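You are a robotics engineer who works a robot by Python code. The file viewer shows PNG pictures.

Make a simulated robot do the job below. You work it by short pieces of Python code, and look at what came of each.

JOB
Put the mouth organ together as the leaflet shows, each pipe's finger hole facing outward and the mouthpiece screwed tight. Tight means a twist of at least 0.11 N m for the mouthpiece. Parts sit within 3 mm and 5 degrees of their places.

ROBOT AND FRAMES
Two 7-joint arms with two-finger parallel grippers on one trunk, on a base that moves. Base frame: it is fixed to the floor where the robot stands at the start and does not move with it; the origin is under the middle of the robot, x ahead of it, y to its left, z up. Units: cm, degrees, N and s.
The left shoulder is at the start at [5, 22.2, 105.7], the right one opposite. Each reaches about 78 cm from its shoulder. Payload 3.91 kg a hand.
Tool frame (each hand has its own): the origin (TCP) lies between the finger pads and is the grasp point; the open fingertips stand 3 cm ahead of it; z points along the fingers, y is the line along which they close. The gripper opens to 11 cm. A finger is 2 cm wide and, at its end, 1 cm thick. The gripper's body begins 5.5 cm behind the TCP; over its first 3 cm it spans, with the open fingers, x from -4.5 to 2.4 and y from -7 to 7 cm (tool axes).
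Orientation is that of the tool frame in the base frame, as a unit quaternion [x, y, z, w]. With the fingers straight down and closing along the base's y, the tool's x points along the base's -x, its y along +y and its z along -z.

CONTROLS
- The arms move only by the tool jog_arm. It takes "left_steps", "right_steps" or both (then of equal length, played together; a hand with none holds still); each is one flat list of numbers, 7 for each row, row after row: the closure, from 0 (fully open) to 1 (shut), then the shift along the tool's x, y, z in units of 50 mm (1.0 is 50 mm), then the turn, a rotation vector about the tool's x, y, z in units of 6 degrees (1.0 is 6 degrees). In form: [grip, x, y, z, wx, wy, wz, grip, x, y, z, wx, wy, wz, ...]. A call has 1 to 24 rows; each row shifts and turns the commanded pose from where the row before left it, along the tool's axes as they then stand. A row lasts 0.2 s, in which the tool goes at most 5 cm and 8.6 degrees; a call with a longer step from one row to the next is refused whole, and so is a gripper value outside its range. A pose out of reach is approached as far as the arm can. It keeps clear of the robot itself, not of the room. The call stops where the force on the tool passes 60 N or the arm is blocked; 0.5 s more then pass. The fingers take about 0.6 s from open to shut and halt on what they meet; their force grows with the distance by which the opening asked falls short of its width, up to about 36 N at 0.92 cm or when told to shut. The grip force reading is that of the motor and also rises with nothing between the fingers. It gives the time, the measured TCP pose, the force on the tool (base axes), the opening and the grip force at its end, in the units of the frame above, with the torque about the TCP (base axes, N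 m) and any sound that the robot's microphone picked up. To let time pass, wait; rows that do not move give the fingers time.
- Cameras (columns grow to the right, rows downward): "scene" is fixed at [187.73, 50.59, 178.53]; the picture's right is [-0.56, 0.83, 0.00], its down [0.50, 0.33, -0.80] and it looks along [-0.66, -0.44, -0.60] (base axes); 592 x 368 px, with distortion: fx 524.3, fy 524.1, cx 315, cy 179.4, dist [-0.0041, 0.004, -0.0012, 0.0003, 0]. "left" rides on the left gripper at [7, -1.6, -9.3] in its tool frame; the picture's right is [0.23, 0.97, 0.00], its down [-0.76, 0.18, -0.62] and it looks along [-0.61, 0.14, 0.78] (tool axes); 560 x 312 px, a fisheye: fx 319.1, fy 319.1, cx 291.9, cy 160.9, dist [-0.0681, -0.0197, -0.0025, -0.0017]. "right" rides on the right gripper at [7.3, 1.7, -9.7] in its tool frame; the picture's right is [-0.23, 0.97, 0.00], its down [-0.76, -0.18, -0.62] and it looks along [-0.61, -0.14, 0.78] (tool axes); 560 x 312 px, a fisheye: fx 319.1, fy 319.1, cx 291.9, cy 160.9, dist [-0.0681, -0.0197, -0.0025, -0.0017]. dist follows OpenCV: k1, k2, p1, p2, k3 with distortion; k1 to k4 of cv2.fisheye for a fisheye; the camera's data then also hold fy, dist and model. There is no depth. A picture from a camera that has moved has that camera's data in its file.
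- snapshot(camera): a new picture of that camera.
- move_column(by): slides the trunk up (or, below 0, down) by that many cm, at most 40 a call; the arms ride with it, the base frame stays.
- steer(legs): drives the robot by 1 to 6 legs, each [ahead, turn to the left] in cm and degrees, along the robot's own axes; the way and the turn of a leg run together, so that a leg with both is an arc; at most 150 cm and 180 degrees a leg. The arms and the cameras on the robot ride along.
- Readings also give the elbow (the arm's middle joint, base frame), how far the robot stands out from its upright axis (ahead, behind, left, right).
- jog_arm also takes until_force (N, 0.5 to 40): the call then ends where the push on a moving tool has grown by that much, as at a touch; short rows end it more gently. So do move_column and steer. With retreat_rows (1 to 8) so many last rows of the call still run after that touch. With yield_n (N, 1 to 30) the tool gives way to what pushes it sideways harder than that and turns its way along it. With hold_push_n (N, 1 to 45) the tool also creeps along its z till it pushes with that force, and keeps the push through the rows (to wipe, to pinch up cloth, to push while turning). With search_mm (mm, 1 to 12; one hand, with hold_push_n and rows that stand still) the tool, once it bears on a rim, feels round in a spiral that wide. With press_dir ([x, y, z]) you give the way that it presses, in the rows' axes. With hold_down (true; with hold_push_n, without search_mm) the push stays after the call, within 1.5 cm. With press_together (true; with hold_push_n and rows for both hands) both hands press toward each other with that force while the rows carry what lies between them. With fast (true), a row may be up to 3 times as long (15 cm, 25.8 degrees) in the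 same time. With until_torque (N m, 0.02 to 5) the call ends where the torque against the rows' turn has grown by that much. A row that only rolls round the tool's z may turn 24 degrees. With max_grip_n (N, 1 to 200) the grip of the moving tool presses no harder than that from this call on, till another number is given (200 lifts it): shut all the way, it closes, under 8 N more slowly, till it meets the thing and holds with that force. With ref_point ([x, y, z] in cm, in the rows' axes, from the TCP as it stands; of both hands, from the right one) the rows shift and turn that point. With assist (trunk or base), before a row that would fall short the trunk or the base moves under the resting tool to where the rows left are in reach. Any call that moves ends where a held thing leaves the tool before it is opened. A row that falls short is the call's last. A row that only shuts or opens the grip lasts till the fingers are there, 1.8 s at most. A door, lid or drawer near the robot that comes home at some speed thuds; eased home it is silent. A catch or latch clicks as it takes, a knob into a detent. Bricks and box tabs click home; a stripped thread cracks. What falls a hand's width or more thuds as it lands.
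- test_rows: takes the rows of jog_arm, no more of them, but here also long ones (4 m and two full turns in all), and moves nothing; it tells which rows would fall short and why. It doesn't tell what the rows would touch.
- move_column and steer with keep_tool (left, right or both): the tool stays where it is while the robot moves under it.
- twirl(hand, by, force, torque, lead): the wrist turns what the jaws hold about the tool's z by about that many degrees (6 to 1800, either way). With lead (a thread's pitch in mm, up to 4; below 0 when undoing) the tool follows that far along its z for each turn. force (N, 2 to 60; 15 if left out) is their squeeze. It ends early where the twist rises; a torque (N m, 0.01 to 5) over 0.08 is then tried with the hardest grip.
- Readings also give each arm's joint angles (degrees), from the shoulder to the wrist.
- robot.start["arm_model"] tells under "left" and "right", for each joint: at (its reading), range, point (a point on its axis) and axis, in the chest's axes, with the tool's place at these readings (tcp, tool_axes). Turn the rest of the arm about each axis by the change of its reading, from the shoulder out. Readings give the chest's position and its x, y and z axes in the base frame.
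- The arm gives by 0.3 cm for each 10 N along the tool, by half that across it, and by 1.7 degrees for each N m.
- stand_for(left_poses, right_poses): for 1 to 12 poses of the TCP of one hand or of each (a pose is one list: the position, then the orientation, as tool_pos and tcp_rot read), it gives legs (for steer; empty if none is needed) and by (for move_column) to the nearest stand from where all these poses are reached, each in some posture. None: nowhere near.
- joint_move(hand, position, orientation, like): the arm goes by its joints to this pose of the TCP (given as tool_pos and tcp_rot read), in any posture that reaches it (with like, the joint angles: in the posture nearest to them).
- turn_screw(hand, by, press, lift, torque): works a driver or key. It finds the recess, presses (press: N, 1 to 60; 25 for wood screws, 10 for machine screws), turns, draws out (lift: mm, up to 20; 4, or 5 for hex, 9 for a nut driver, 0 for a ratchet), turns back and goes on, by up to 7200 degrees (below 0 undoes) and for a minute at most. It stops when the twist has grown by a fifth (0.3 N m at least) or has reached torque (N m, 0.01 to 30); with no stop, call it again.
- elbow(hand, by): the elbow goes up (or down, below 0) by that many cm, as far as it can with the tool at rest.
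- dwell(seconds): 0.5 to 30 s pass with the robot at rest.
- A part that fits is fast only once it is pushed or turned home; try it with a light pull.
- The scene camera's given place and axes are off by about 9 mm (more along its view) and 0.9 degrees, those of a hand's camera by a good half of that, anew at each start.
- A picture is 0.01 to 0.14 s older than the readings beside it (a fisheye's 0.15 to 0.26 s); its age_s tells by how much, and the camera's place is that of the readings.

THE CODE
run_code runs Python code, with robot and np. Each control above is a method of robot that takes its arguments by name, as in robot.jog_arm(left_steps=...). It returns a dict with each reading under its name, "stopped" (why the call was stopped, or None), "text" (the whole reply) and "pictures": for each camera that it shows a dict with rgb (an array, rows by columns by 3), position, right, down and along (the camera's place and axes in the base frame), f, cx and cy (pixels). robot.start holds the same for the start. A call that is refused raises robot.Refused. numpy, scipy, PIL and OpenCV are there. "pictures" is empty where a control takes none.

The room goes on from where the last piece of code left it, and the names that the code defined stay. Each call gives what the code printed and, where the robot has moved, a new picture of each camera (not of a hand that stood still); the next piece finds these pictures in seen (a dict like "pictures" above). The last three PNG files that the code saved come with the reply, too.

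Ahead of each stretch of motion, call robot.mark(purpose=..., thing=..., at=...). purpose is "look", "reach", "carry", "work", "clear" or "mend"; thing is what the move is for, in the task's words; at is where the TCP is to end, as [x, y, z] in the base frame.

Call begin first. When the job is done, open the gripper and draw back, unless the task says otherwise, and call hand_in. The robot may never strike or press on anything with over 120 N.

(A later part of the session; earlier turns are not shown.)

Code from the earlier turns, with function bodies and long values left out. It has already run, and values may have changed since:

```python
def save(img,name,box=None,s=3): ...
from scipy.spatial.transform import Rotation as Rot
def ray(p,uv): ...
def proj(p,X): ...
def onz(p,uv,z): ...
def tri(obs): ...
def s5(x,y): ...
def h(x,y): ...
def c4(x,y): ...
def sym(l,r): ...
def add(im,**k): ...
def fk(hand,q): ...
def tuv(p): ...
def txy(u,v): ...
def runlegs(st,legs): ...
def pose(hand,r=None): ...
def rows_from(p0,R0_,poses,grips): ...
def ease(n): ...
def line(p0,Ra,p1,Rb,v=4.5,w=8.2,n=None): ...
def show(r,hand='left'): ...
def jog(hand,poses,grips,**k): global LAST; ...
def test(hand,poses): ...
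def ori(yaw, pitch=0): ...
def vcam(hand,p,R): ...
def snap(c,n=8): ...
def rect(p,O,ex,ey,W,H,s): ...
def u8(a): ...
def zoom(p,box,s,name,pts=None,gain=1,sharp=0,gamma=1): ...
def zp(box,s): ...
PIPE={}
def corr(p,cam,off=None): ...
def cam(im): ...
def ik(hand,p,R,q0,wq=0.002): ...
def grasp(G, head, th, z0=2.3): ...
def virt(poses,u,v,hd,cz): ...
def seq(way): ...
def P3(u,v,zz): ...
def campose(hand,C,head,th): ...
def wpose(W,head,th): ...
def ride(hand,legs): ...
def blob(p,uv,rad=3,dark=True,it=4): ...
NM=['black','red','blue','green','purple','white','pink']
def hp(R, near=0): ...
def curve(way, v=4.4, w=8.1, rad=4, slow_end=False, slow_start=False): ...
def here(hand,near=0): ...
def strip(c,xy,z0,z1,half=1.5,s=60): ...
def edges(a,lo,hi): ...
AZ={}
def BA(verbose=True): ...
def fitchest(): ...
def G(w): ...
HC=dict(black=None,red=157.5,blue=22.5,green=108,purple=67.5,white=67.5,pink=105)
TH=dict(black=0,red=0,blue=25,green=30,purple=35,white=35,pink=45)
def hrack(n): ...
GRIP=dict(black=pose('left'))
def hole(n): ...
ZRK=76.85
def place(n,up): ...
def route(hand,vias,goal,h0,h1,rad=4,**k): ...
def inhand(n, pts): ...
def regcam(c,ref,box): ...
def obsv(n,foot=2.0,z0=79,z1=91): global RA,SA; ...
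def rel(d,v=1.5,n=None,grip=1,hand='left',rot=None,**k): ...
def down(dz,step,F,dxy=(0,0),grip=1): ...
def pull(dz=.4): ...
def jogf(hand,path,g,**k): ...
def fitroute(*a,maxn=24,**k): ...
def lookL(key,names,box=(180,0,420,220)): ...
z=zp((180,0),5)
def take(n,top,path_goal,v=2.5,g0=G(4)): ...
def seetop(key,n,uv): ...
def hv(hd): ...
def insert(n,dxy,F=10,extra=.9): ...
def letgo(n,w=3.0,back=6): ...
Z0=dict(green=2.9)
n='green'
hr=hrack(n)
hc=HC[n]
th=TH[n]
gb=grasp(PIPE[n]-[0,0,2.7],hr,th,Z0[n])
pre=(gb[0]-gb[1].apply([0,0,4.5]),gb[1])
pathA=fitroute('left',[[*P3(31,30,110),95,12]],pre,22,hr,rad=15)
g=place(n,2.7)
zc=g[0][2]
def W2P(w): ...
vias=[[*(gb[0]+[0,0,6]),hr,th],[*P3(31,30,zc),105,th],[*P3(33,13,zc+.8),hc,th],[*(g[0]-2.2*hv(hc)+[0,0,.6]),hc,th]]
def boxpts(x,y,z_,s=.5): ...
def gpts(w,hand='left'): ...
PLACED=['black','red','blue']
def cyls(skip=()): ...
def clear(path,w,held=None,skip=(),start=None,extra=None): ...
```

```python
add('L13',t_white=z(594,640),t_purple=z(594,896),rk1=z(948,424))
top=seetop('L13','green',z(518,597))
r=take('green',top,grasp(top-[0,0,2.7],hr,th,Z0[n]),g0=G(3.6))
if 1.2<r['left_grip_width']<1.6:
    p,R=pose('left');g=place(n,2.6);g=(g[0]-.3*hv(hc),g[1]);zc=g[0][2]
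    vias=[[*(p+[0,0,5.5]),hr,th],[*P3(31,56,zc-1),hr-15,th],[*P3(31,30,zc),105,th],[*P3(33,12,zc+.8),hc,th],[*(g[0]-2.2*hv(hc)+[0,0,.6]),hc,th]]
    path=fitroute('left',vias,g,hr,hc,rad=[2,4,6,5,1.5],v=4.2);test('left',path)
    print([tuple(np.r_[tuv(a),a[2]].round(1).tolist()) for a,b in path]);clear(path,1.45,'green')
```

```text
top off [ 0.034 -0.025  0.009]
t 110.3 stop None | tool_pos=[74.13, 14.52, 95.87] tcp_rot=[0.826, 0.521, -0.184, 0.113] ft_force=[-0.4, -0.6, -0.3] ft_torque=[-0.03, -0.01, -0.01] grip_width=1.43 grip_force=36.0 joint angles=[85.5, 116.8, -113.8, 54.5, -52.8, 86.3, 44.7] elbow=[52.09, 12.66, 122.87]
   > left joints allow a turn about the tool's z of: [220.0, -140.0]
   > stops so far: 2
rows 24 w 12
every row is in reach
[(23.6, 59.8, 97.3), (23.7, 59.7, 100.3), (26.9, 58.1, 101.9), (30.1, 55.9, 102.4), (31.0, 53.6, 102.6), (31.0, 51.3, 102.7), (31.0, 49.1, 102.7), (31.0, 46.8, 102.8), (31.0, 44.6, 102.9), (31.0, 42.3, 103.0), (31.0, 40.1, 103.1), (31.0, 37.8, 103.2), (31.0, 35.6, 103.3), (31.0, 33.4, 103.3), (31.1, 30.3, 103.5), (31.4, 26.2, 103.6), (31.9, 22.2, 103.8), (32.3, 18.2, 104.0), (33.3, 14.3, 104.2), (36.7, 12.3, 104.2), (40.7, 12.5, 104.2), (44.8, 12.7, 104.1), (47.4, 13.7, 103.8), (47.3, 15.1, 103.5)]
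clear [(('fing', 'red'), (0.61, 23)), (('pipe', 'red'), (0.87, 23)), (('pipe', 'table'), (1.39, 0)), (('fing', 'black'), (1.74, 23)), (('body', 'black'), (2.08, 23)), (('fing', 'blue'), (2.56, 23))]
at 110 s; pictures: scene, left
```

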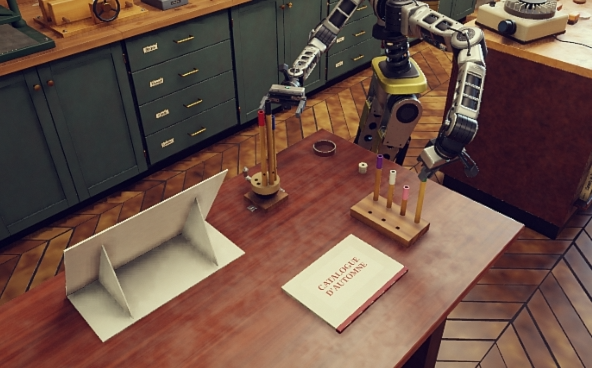

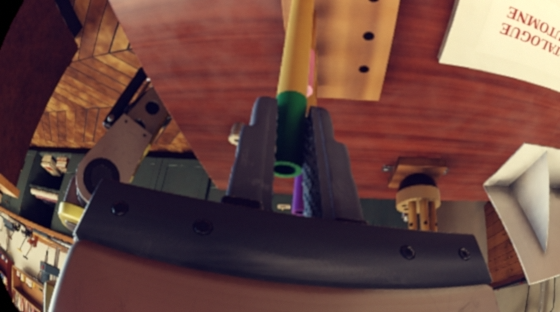

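```python
mid=W2P([*P3(31,30,zc),105,th])
pa=route('left',vias[:2],mid,hr,105,rad=[2,4],v=3.8,w=8.3);print(len(pa))
robot.mark(purpose='carry',thing='green pipe',at=[float(x) for x in place(n,0)[0]])
if len(pa)<=24 and clear(pa,1.45,'green')>1:
    r=jog('left',pa,1)
    pb=route('left',vias[3:],g,105,hc,rad=[6,1.5],v=3.0);test('left',pb)
    if not r['stopped'] and clear(pb,1.45,'green')>.4:
        r=jog('left',pb,1);obsv('green')
```

```text
22
clear [(('pipe', 'table'), (1.34, 0)), (('pipe', 'pink'), (2.72, 2)), (('cam', 'black'), (2.94, 19)), (('cam', 'blue'), (4.11, 20)), (('pipe', 'purple'), (4.65, 12)), (('pipe', 'white'), (4.94, 8))]
t 115.1 stop None | tool_pos=[76.42, -16.06, 103.53] tcp_rot=[0.722, -0.658, -0.156, -0.148] ft_force=[-0.3, 0.3, -1.0] ft_torque=[0.0, -0.02, 0.01] grip_width=1.43 grip_force=36.1 joint angles=[71.8, 85.8, -74.2, 102.7, -100.1, 111.4, -19.1] elbow=[63.86, 1.57, 121.8]
   > left joints allow a turn about the tool's z of: [150.0, -190.0]
   > stops so far: 2
every row is in reach
clear [(('fing', 'red'), (0.61, 12)), (('pipe', 'red'), (0.87, 12)), (('fing', 'black'), (1.74, 12)), (('body', 'black'), (2.08, 12)), (('fing', 'blue'), (2.56, 12)), (('pipe', 'black'), (2.63, 12))]
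t 118.3 stop None | tool_pos=[89.66, -33.64, 103.67] tcp_rot=[-0.661, 0.72, 0.146, 0.156] ft_force=[0.1, 0.4, -0.3] ft_torque=[0.0, 0.03, -0.02] grip_width=1.43 grip_force=36.1 joint angles=[91.5, 37.1, -102.2, 31.8, -98.8, 100.9, -51.6] elbow=[66.93, -22.81, 123.3]
   > left joints allow a turn about the tool's z of: [120.0, -220.0]
   > stops so far: 2
pred foot-hole [-0.242 -0.505  0.79 ] img shift [-1.041  0.247] tilt [0.257 0.318]
e [ 0.381 -0.925] d [0.925 0.381] tan 0.62
e [-0.649  0.76 ] d [-0.76  -0.649] tan 0.75
at 118 s; pictures: scene, left, a.png
```

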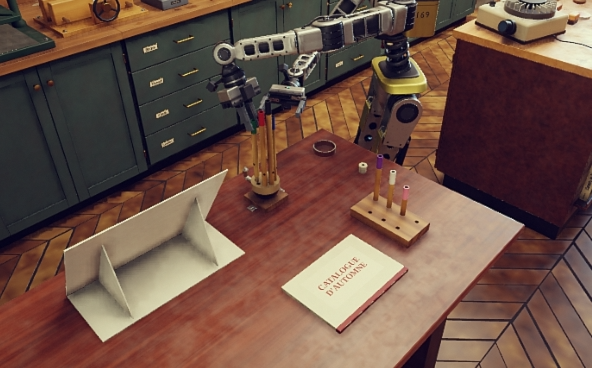

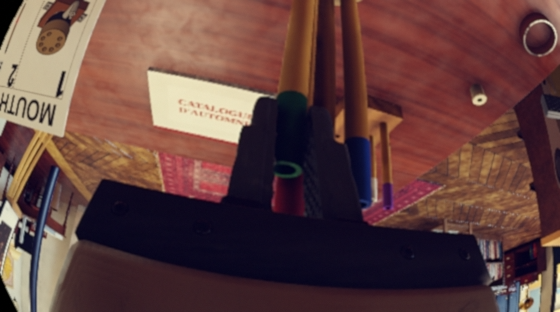

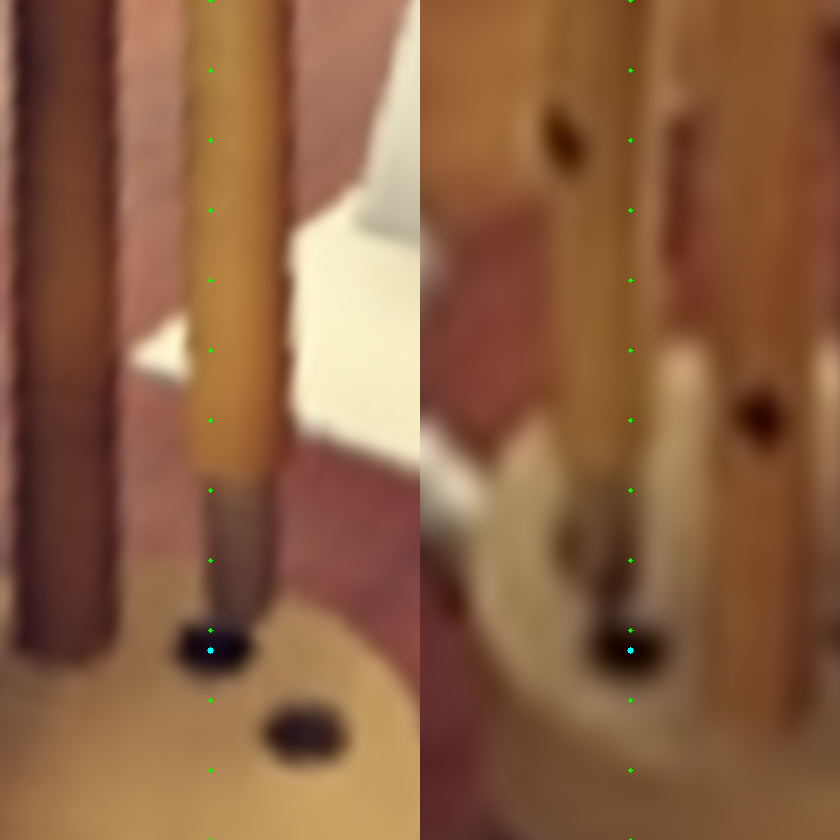

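```python
def nudge(n,d,tilt=(0,0)):
    p,R=pose('left');f=inhand(n,[[*PIPE[n][:2],ZRK-2]])[0];Q=Rot.from_rotvec(np.radians([tilt[1],-tilt[0],0]))
    r=jog('left',line(p,R,f+np.array(d)+Q.apply(p-f),Q*R,n=2),1);obsv(n);return r
r=nudge('green',[.24,.51,-.5],(.2,.25))
```

```text
t 119.0 stop None | tool_pos=[89.79, -33.04, 103.04] tcp_rot=[-0.663, 0.717, 0.146, 0.161] ft_force=[-0.5, 0.2, -0.5] ft_torque=[-0.03, 0.0, 0.01] grip_width=1.43 grip_force=36.2 joint angles=[90.9, 37.5, -102.4, 31.8, -99.0, 100.3, -51.2] elbow=[66.98, -22.5, 122.47]
   > left joints allow a turn about the tool's z of: [120.0, -220.0]
   > stops so far: 2
pred foot-hole [0.066 0.241 0.169] img shift [-1.166  0.131] tilt [-0.243 -0.074]
e [ 0.381 -0.925] d [0.925 0.381] tan 0.62
e [-0.649  0.76 ] d [-0.76  -0.649] tan 0.75
at 119 s; pictures: scene, left, a.png
```

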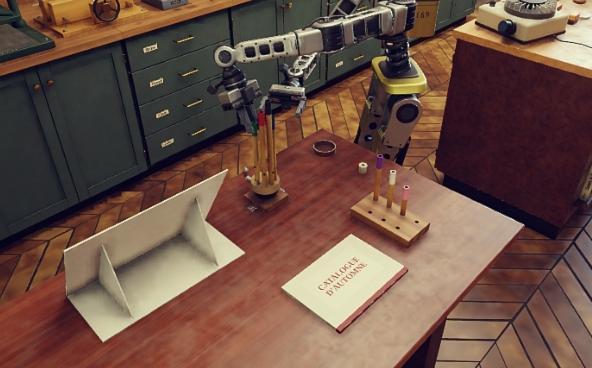

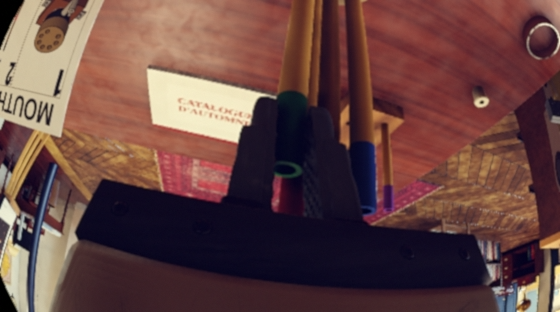

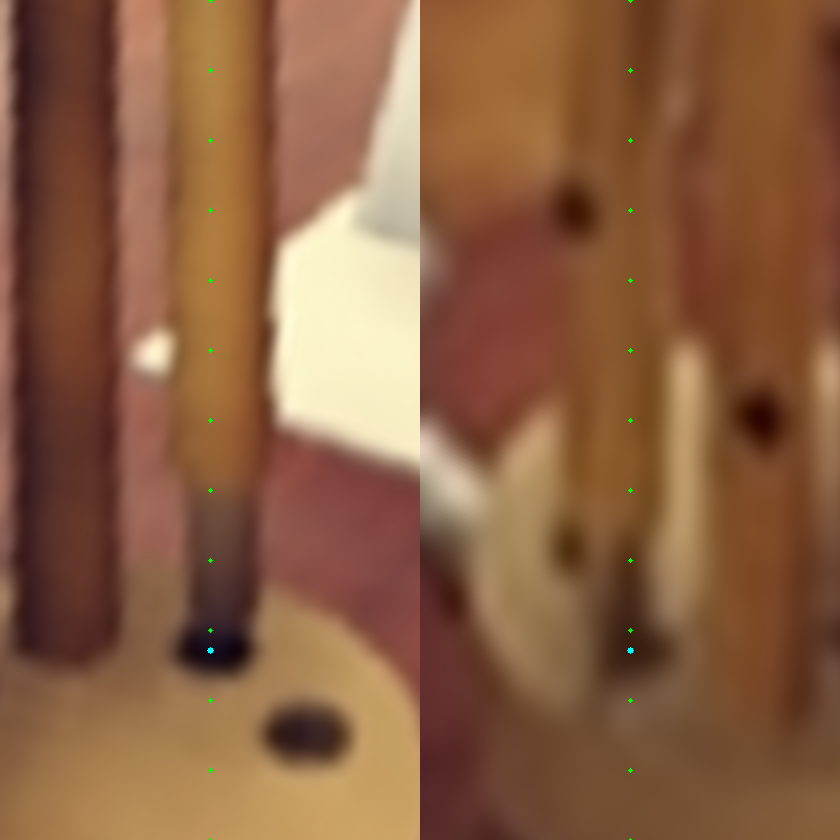

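```python
r=insert('green',[-.13,.09])
La=snap('left',6);zoom(La,(220,0,400,225),5,'b.png',gamma=.6)
```

```text
t 120.5 stop stopped in row 5 (left hand): the force on the tool changed by as much as was asked; the commanded pose now lies on the row's line, as far along as the tool got | tool_pos=[89.75, -32.93, 102.92] tcp_rot=[-0.663, 0.716, 0.145, 0.161] ft_force=[0.5, -0.1, 2.9] ft_torque=[-0.02, -0.06, 0.03] grip_width=1.43 grip_force=36.0 joint angles=[90.9, 38.2, -102.3, 33.2, -99.1, 100.2, -50.4] elbow=[67.54, -22.21, 122.62]
   > left joints allow a turn about the tool's z of: [120.0, -220.0]
   > stops so far: 2
   > stopped in row 5 (left hand): the force on the tool changed by as much as was asked; the commanded pose now lies on the row's line, as far along as the tool got
pred foot-hole [0.06  0.327 0.048] img shift [-1.129  0.018] tilt [-0.337 -0.009]
e [ 0.381 -0.925] d [0.925 0.381] tan 0.62
e [-0.649  0.76 ] d [-0.76  -0.649] tan 0.75
at 120 s; pictures: scene, a.png, b.png
```

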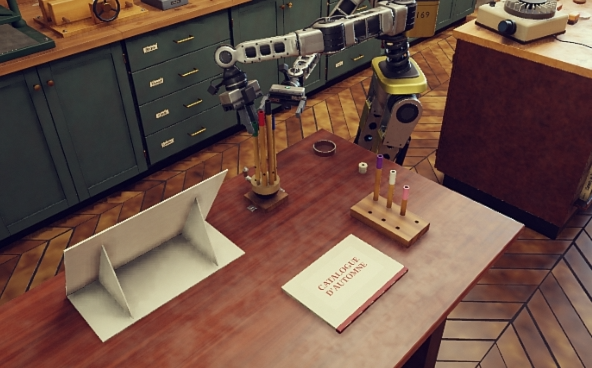

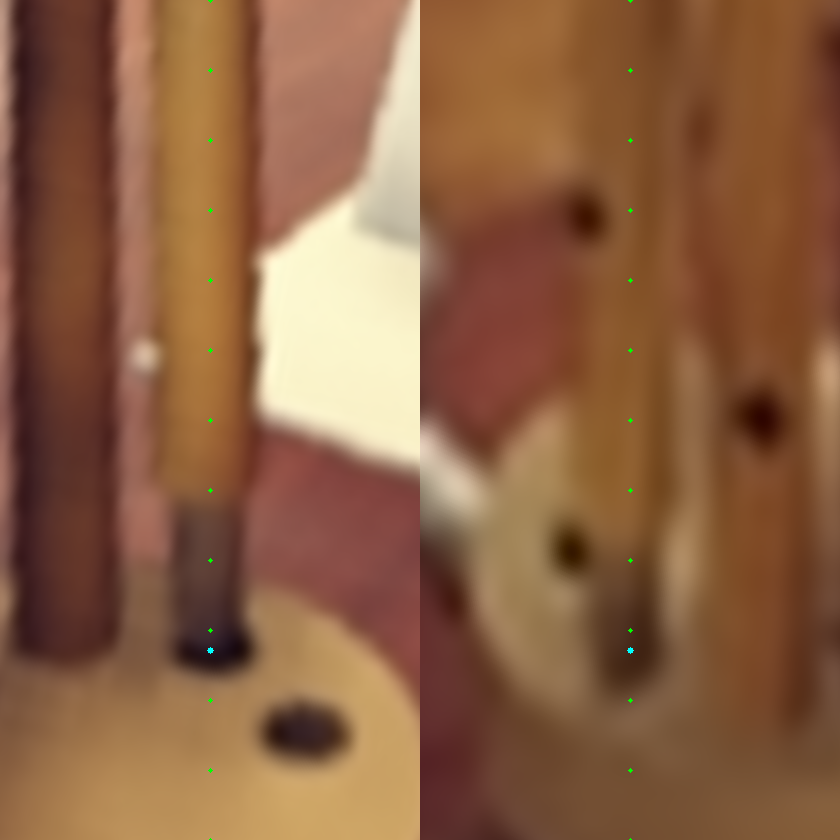

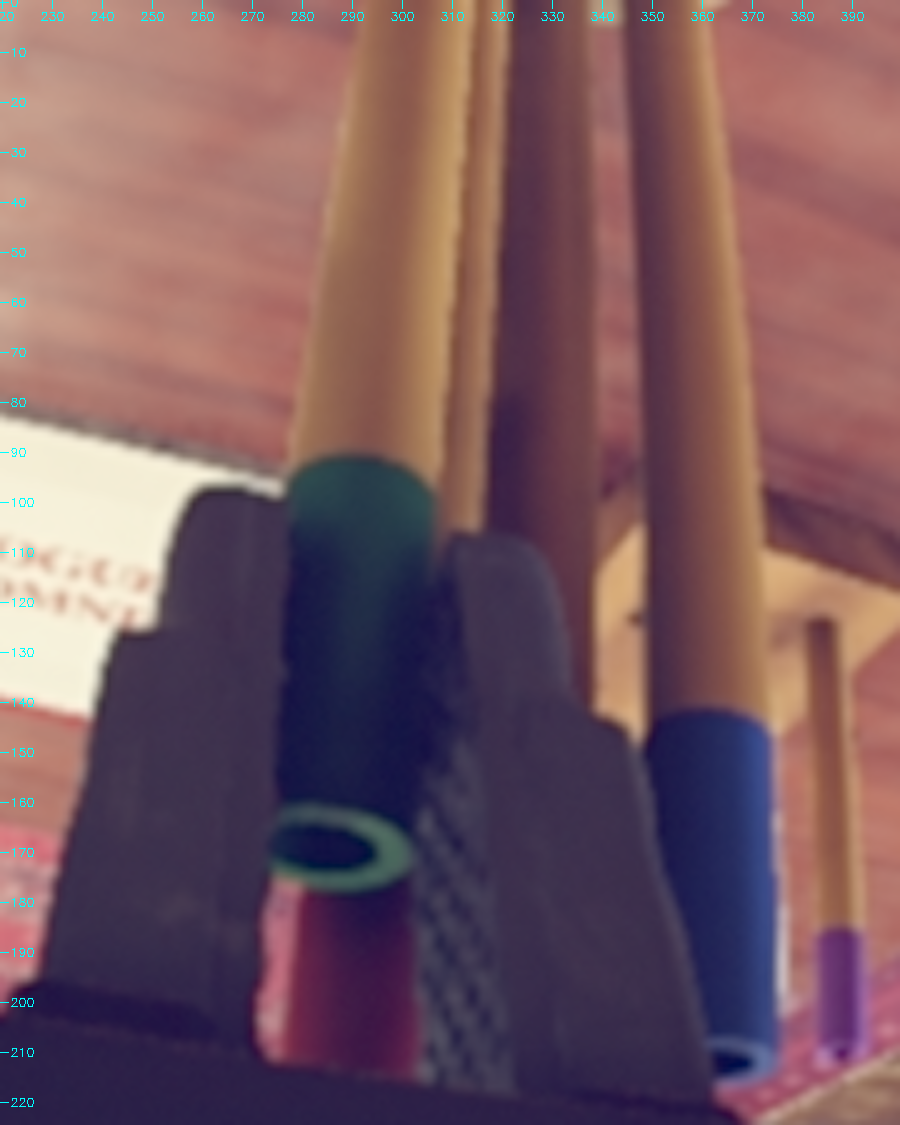

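```python
p,R=pose('left')
robot.mark(purpose='mend',thing='green pipe',at=[float(x) for x in place('green',0)[0]])
r=jog('left',[(p+[0,0,.35],R),(p+[-.2,-.16,.35],R)],1)
r=insert('green',[0,0],F=8)
```

```text
t 121.1 stop None | tool_pos=[89.52, -33.03, 103.31] tcp_rot=[-0.663, 0.717, 0.146, 0.16] ft_force=[0.2, -0.1, -0.7] ft_torque=[-0.01, -0.01, -0.02] grip_width=1.43 grip_force=36.1 joint angles=[91.3, 38.4, -102.3, 34.1, -99.0, 100.8, -49.9] elbow=[67.2, -22.07, 122.98]
   > left joints allow a turn about the tool's z of: [120.0, -220.0]
   > stops so far: 2
t 124.3 stop stopped in row 13 (left hand): the force on the tool changed by as much as was asked; the commanded pose now lies on the row's line, as far along as the tool got | tool_pos=[89.49, -33.27, 100.7] tcp_rot=[-0.663, 0.717, 0.146, 0.159] ft_force=[-0.5, 0.1, 3.4] ft_torque=[0.0, 0.07, -0.01] grip_width=1.43 grip_force=35.4 joint angles=[88.3, 37.5, -102.0, 32.4, -98.7, 98.1, -49.8] elbow=[67.2, -22.3, 121.74]
   > left joints allow a turn about the tool's z of: [120.0, -220.0]
   > stops so far: 2
   > stopped in row 13 (left hand): the force on the tool changed by as much as was asked; the commanded pose now lies on the row's line, as far along as the tool got
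pred foot-hole [-0.295 -0.045 -2.175] img shift [-1.118 -0.149] tilt [-0.078  0.077]
e [ 0.381 -0.925] d [0.925 0.381] tan 0.62
e [-0.649  0.76 ] d [-0.76  -0.649] tan 0.75
at 124 s; pictures: scene, left, a.png
```

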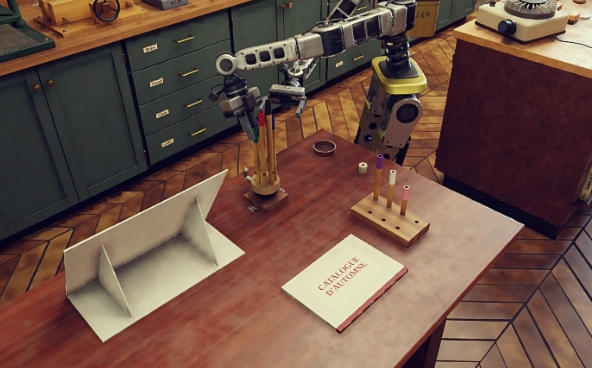

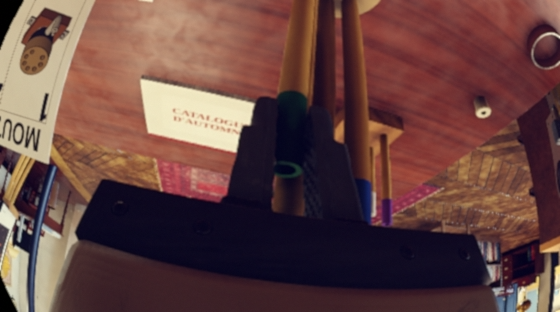

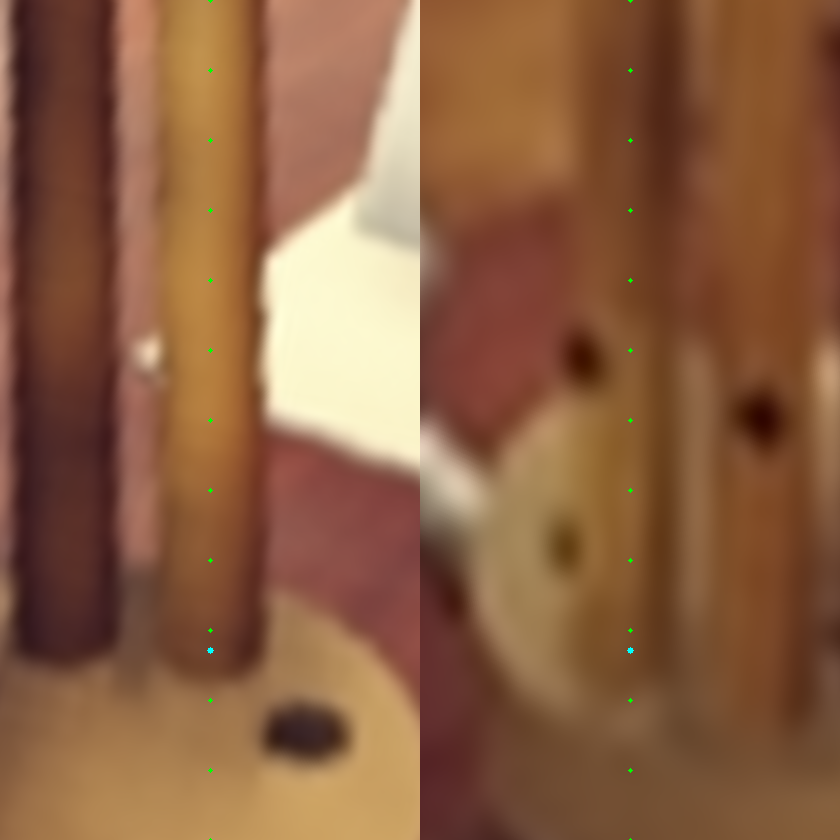

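```python
PLACED.append('green')
p,R=pose('left');e=p+[0,0,4.4]-.7*hv(95)
robot.mark(purpose='clear',thing='green pipe',at=[float(x) for x in e])
r=jog('left',[(p,R),(p,R)]+line(p,R,e,R,v=2.5),G(3.2))
n='purple';Z0[n]=2.45;hr=hrack(n);hc=HC[n];th=TH[n];print(hr,hc,th)
gb=grasp(PIPE[n]-[0,0,2.3],hr,th,Z0[n]);pre=(gb[0]-gb[1].apply([0,0,4.5]),gb[1])
pathA=route('left',[[*P3(32,11.5,106),92,26]],pre,95,hr,rad=7,v=4);test('left',pathA)
if clear(pathA,3.6,skip=(n,))>.4:
    robot.mark(purpose='reach',thing='purple pipe',at=[float(x) for x in gb[0]])
    r=jog('left',pathA,G(3.6));lookL('L14',NM[4:]);obsv('green',z1=95)
```

```text
t 125.9 stop None | tool_pos=[89.51, -33.94, 105.01] tcp_rot=[-0.662, 0.717, 0.149, 0.161] ft_force=[0.0, 0.2, 0.6] ft_torque=[0.0, -0.01, 0.01] grip_width=3.24 grip_force=0.0 joint angles=[92.8, 36.2, -102.2, 30.8, -99.3, 102.8, -51.7] elbow=[66.75, -23.33, 123.5]
   > left joints allow a turn about the tool's z of: [120.0, -220.0]
   > stops so far: 2
85.36473869005692 67.5 35
every row is in reach
clear [(('fing', 'red'), (1.3, 1)), (('fing', 'green'), (1.38, 0)), (('fing', 'blue'), (1.5, 0)), (('fing', 'black'), (2.05, 0)), (('body', 'black'), (3.27, 0)), (('body', 'red'), (5.26, 0))]
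t 128.9 stop None | tool_pos=[70.27, -4.91, 96.27] tcp_rot=[-0.585, 0.754, 0.181, 0.237] ft_force=[-0.4, 0.5, 0.5] ft_torque=[-0.03, 0.02, -0.01] grip_width=3.56 grip_force=0.0 joint angles=[89.4, 105.7, -113.2, 124.3, -122.4, 100.0, -31.6] elbow=[56.95, 9.2, 122.12]
   > left joints allow a turn about the tool's z of: [140.0, -210.0]
   > stops so far: 2
pred foot-hole [-18.361  31.723  -6.093] img shift [-0.998  0.211] tilt [-2.65  -9.292]
e [ 0.381 -0.925] d [0.925 0.381] tan 0.62
e [-0.649  0.76 ] d [-0.76  -0.649] tan 0.75
at 129 s; pictures: scene, left, b.png, a.png
```

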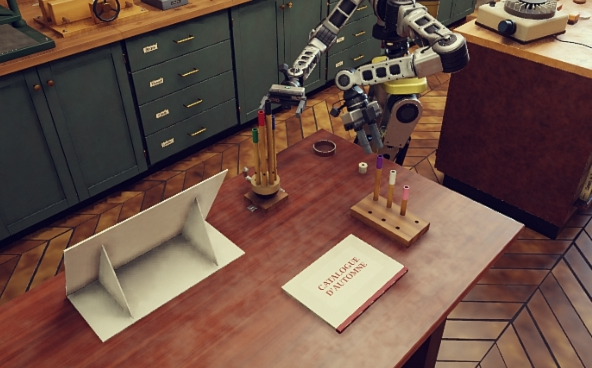

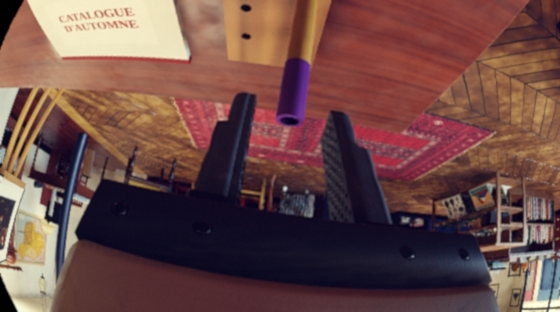

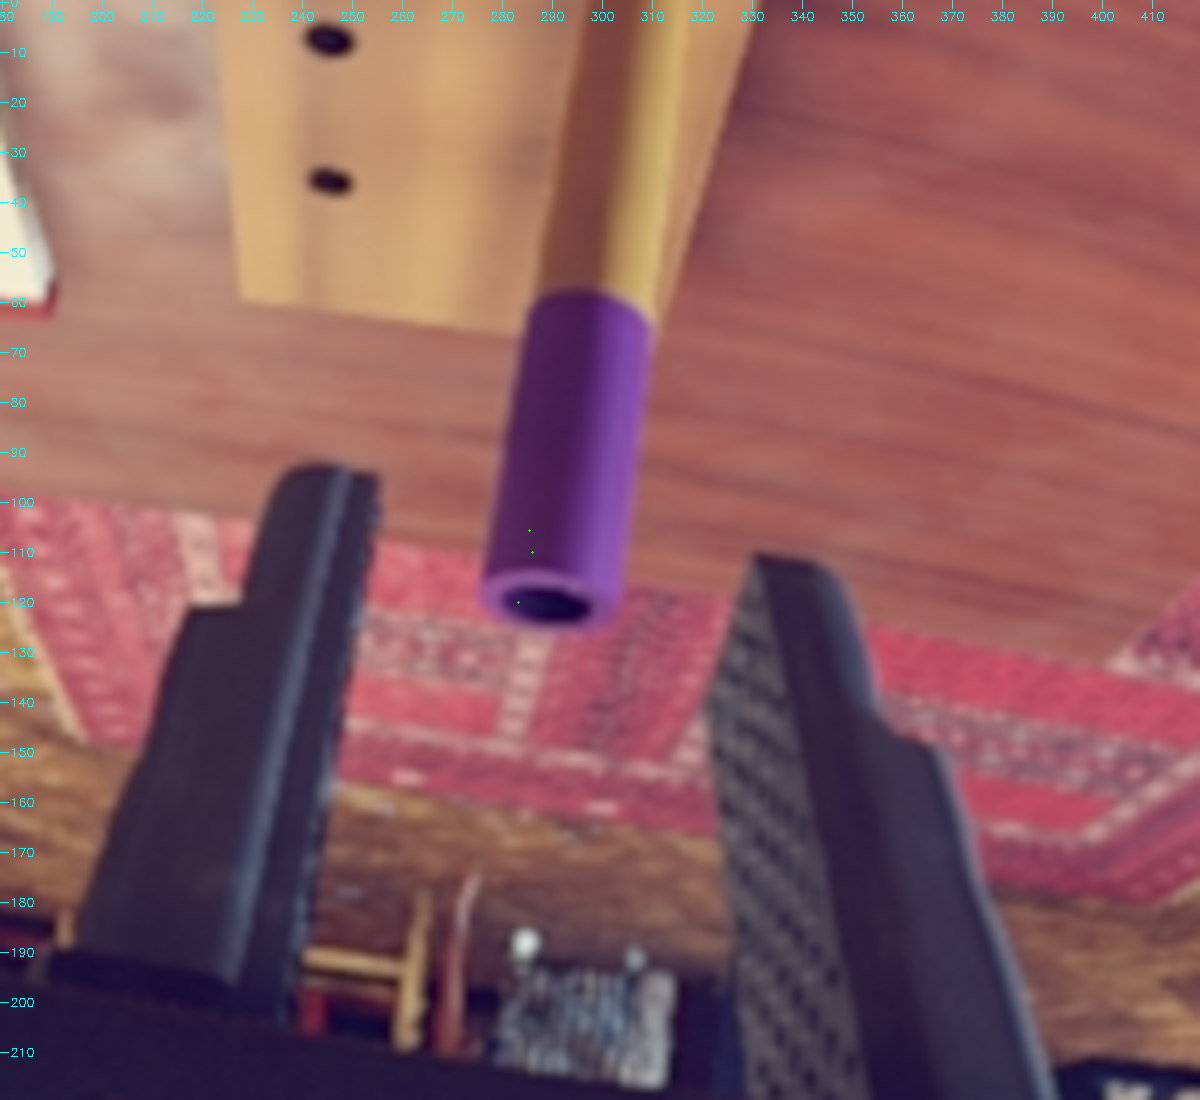

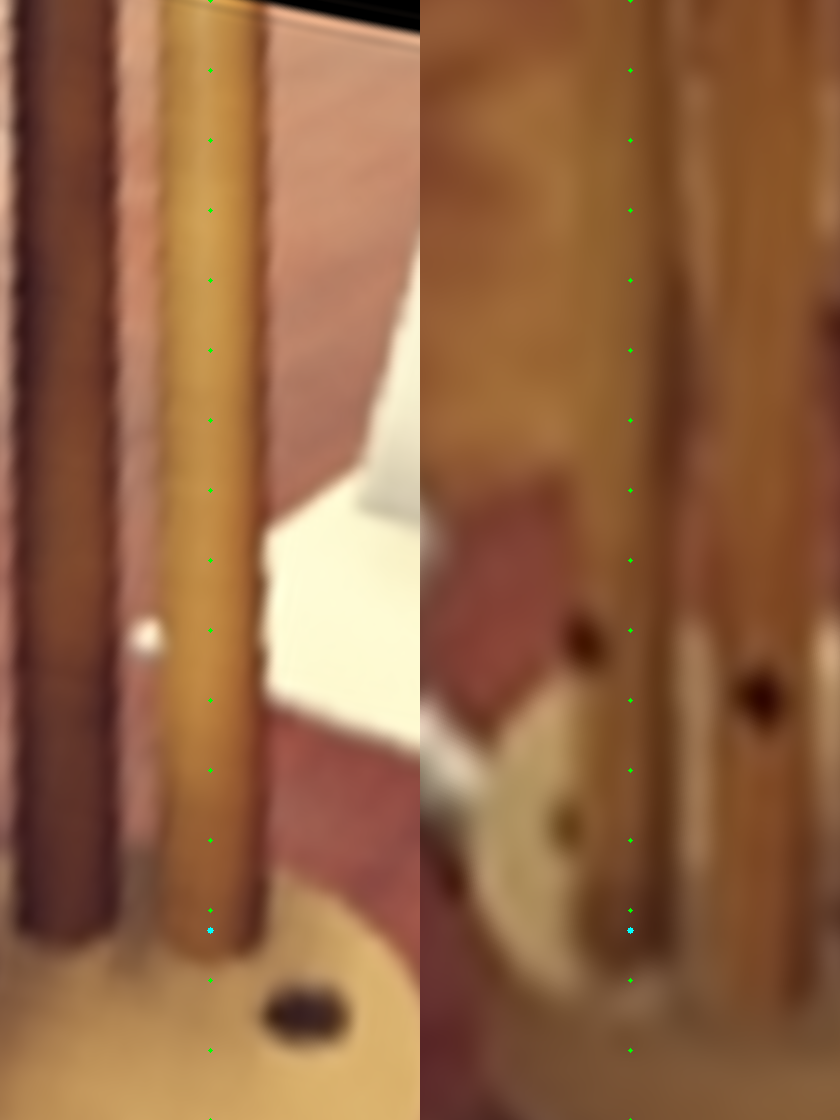

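```python
top=seetop('L14',n,z(551,604))
r=take(n,top,grasp(top-[0,0,2.3],hr,th,Z0[n]),g0=G(3.6))
if 1.2<r['left_grip_width']<1.6:
    p,R=pose('left');g=place(n,2.5);g=(g[0]-.1*hv(hc),g[1]);zc=g[0][2]
    vias=[[*(p+[0,0,6.5]),hr,th],[*P3(30,17,zc+1),hc,th],[*(g[0]-3*hv(hc)+[0,0,.6]),hc,th]]
    path=route('left',vias,g,hr,hc,rad=[2.5,6,2],v=3.3);test('left',path)
    if clear(path,1.45,n)>.35:
        robot.mark(purpose='carry',thing='purple pipe',at=[float(x) for x in place(n,0)[0]])
        r=jog('left',path,1);obsv(n)
```

```text
top off [-0.367  0.022 -0.024]
t 130.4 stop None | tool_pos=[70.67, -2.68, 92.82] tcp_rot=[-0.582, 0.755, 0.187, 0.238] ft_force=[0.3, 0.4, 0.9] ft_torque=[0.04, -0.01, 0.0] grip_width=1.42 grip_force=36.2 joint angles=[85.4, 105.5, -117.5, 120.1, -125.8, 91.9, -31.4] elbow=[56.97, 9.35, 122.49]
   > left joints allow a turn about the tool's z of: [140.0, -230.0]
   > stops so far: 2
every row is in reach
clear [(('fing', 'blue'), (0.54, 15)), (('pipe', 'blue'), (0.68, 15)), (('pipe', 'table'), (1.5, 0)), (('fing', 'black'), (1.84, 15)), (('fing', 'red'), (2.47, 15)), (('pipe', 'black'), (2.49, 15))]
t 134.0 stop None | tool_pos=[83.54, -32.25, 100.13] tcp_rot=[-0.46, 0.835, 0.146, 0.263] ft_force=[-0.6, -0.5, -0.8] ft_torque=[-0.01, 0.0, 0.04] grip_width=1.42 grip_force=35.6 joint angles=[90.2, 51.9, -104.5, 76.5, -112.1, 100.2, -47.0] elbow=[68.47, -15.37, 122.5]
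   > left joints allow a turn about the tool's z of: [120.0, -220.0]
   > stops so far: 2
pred foot-hole [-0.131  0.062  0.523] img shift [-1.147  0.201] tilt [ 0.077 -0.078]
e [ 0.474 -0.881] d [0.881 0.474] tan 0.72
e [-0.624  0.781] d [-0.781 -0.624] tan 0.72
at 134 s; pictures: scene, left, a.png
```

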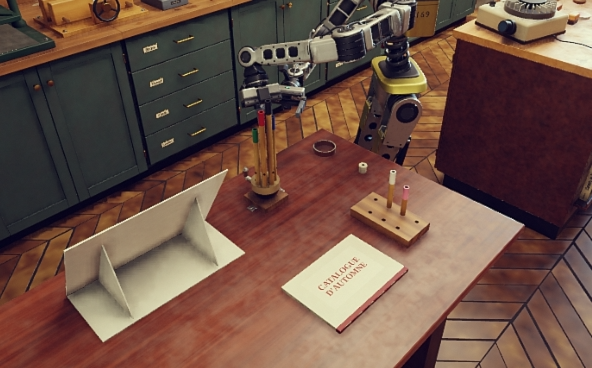

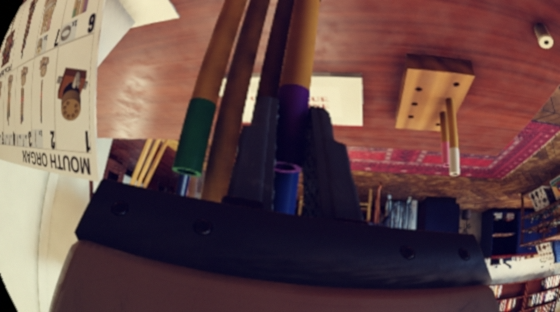

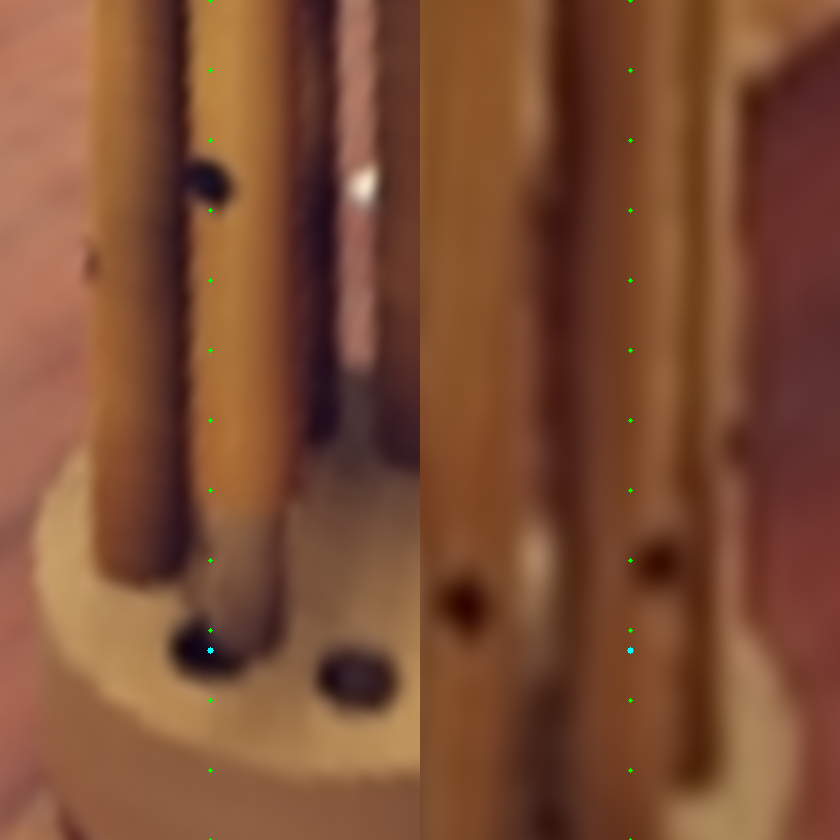

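```python
r=robot.dwell(seconds=.5);LAST=r;show(r);obsv(n)
La=snap('left',6);zoom(La,(160,0,400,225),5,'b.png',gamma=.6)
```

```text
t 134.5 stop None | tool_pos=[83.53, -32.26, 100.14] tcp_rot=[-0.461, 0.835, 0.145, 0.264] ft_force=[-0.5, -0.5, -0.5] ft_torque=[0.0, 0.0, 0.01] grip_width=1.42 grip_force=36.3 joint angles=[90.2, 51.9, -104.5, 76.5, -112.1, 100.3, -47.0] elbow=[68.47, -15.37, 122.5]
   > stops so far: 2
pred foot-hole [-0.09   0.03   0.534] img shift [-1.233  0.12 ] tilt [-0.088 -0.005]
e [ 0.474 -0.881] d [0.881 0.474] tan 0.72
e [-0.624  0.781] d [-0.781 -0.624] tan 0.72
at 135 s; pictures: scene, a.png, b.png
```

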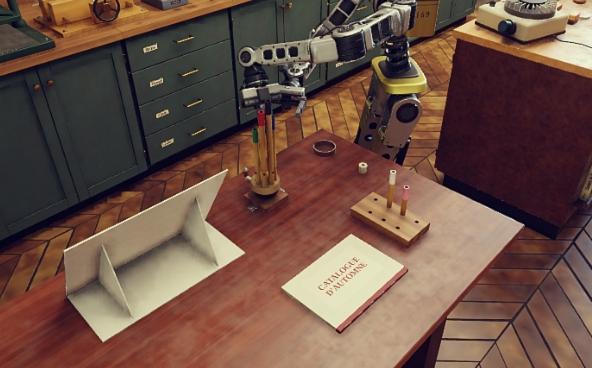

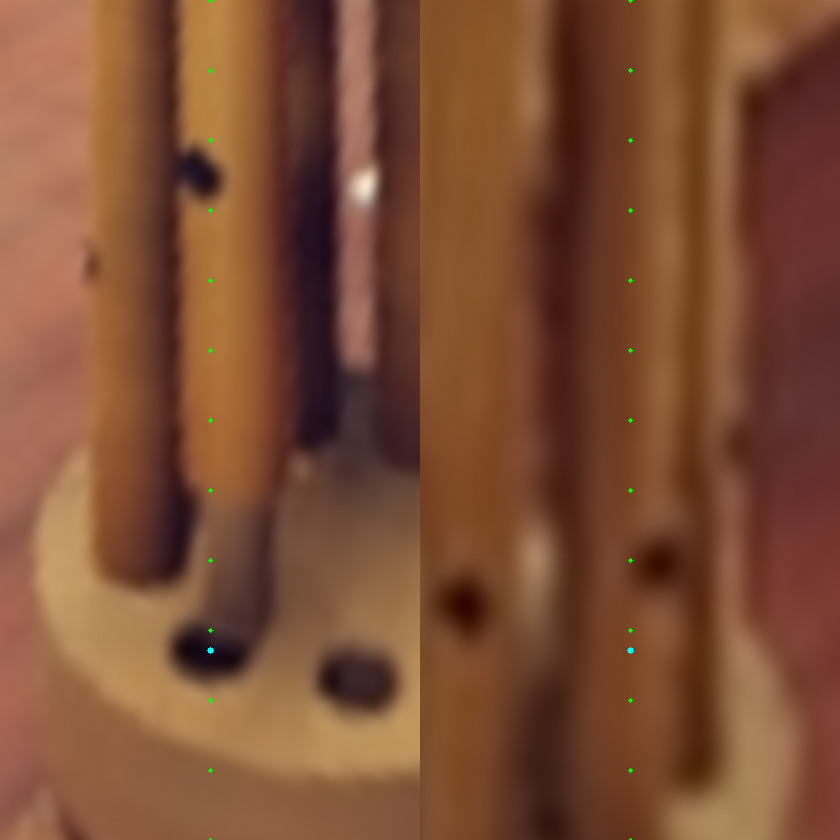

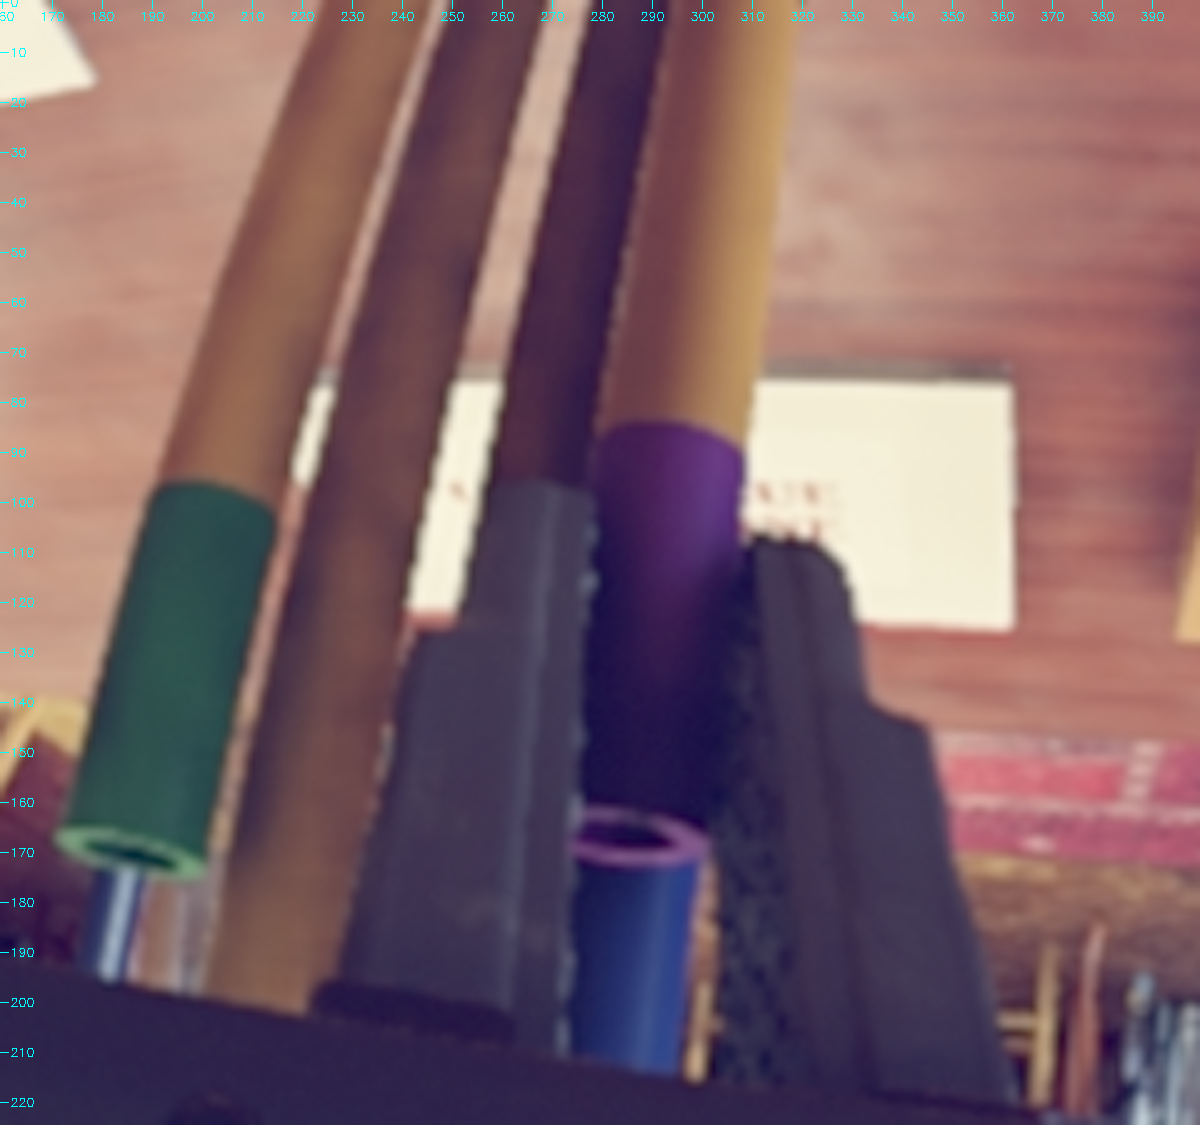

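```python
AZ['purple']-=1.3;AZ['white']+=.8;AZ['pink']-=.6
c=corr(La,'left');zz_=zp((160,0),5)
Xg=np.r_[hole('green')[:2],PIPE['green'][2]+4.8];print(proj(c,Xg),zz_(130,850))
p,R=pose('left');ty=R.apply([0,1,0]);print(ty)
for X,uv in[(Xg,zz_(130,850)),(np.r_[hole('blue')[:2],102],zz_(625,1000))]:
    v=ray(c,uv);w=X-c['position'];print('hand offset',w-v*(w@v),(w-v*(w@v))@ty)
```

```text
[180.861 171.799] (185.6, 169.6)
[-0.846  0.533 -0.001]
hand offset [ 0.19  -0.128  0.164] -0.2289179982618135
hand offset [ 0.446 -0.084  0.588] -0.42314596333466475
at 135 s; pictures: none, as the robot has not moved
```

```python
def nudge(n,d,yaw=0):
    p,R=pose('left');f=inhand(n,[[*PIPE[n][:2],ZRK-2]])[0];Q=Rot.from_rotvec(np.radians([0,0,yaw]))
    pa=line(p,R,f+np.array(d)+Q.apply(p-f),Q*R,n=2)
    r=jog('left',pa+pa[-1:]*2,1);obsv(n);return r
r=nudge(n,[-.09,.37,-.25],1.2)
```

```text
t 135.4 stop None | tool_pos=[83.57, -32.08, 99.87] tcp_rot=[-0.47, 0.83, 0.146, 0.262] ft_force=[0.6, -0.5, -0.4] ft_torque=[-0.07, 0.0, 0.01] grip_width=1.42 grip_force=36.3 joint angles=[90.0, 52.4, -104.4, 76.9, -111.9, 100.4, -45.8] elbow=[68.5, -14.93, 121.98]
   > left joints allow a turn about the tool's z of: [120.0, -220.0]
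   > stops so far: 2
pred foot-hole [-0.057  0.164  0.261] img shift [-1.171  0.174] tilt [-0.147  0.192]
e [ 0.474 -0.881] d [0.881 0.474] tan 0.72
e [-0.624  0.781] d [-0.781 -0.624] tan 0.72
at 135 s; pictures: scene, left, a.png
```

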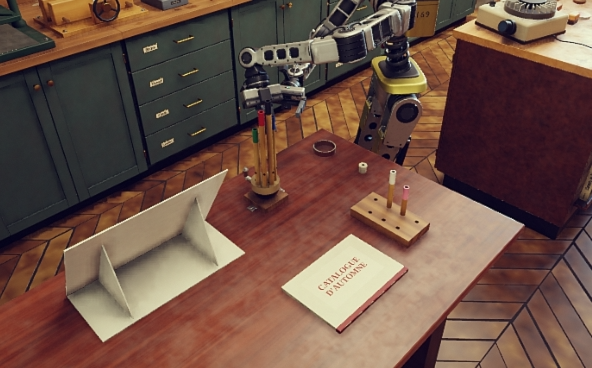

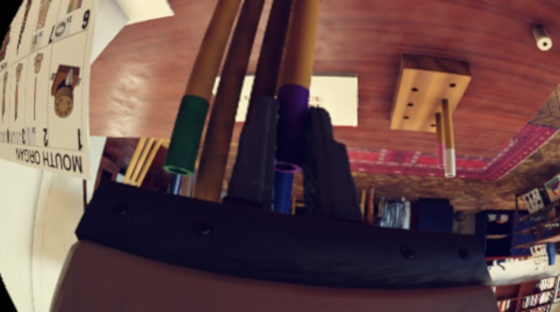

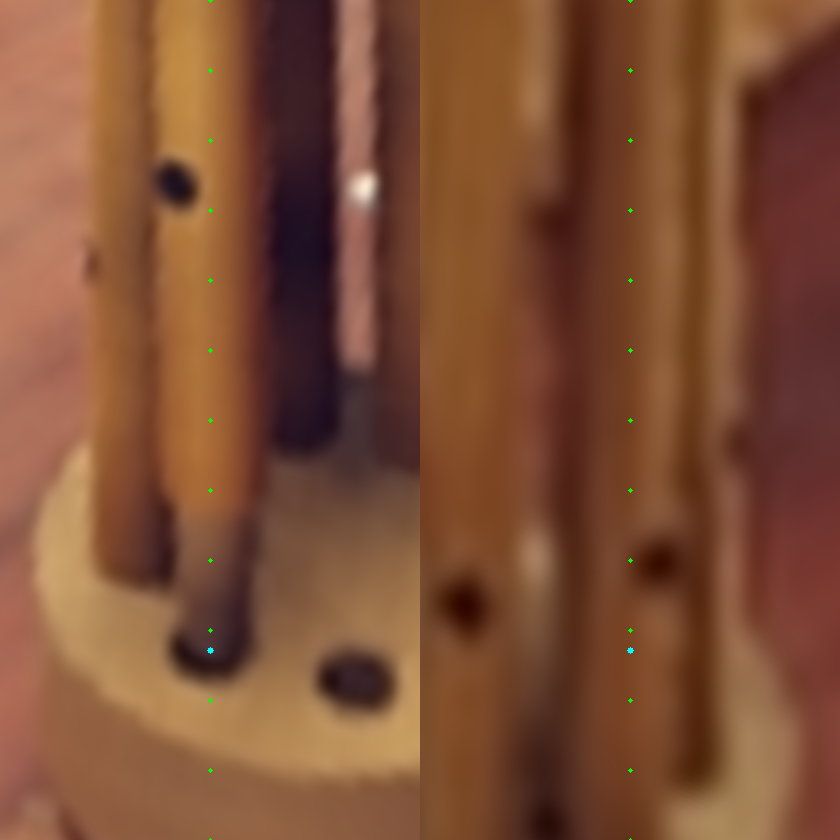

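```python
r=insert(n,[-.02,.04],F=8)
```

```text
t 136.8 stop stopped in row 4 (left hand): the force on the tool changed by as much as was asked; the commanded pose now lies on the row's line, as far along as the tool got | tool_pos=[83.4, -32.05, 99.84] tcp_rot=[-0.469, 0.83, 0.146, 0.264] ft_force=[-0.2, -1.1, 2.8] ft_torque=[0.03, -0.03, 0.01] grip_width=1.42 grip_force=36.2 joint angles=[89.9, 52.2, -104.3, 76.6, -112.0, 100.5, -45.8] elbow=[68.47, -14.79, 122.34]
   > left joints allow a turn about the tool's z of: [120.0, -220.0]
   > stops so far: 2
   > stopped in row 4 (left hand): the force on the tool changed by as much as was asked; the commanded pose now lies on the row's line, as far along as the tool got
pred foot-hole [-0.17   0.235  0.236] img shift [-1.135 -0.039] tilt [-0.32   0.055]
e [ 0.474 -0.881] d [0.881 0.474] tan 0.72
e [-0.624  0.781] d [-0.781 -0.624] tan 0.72
at 137 s; pictures: scene, a.png
```

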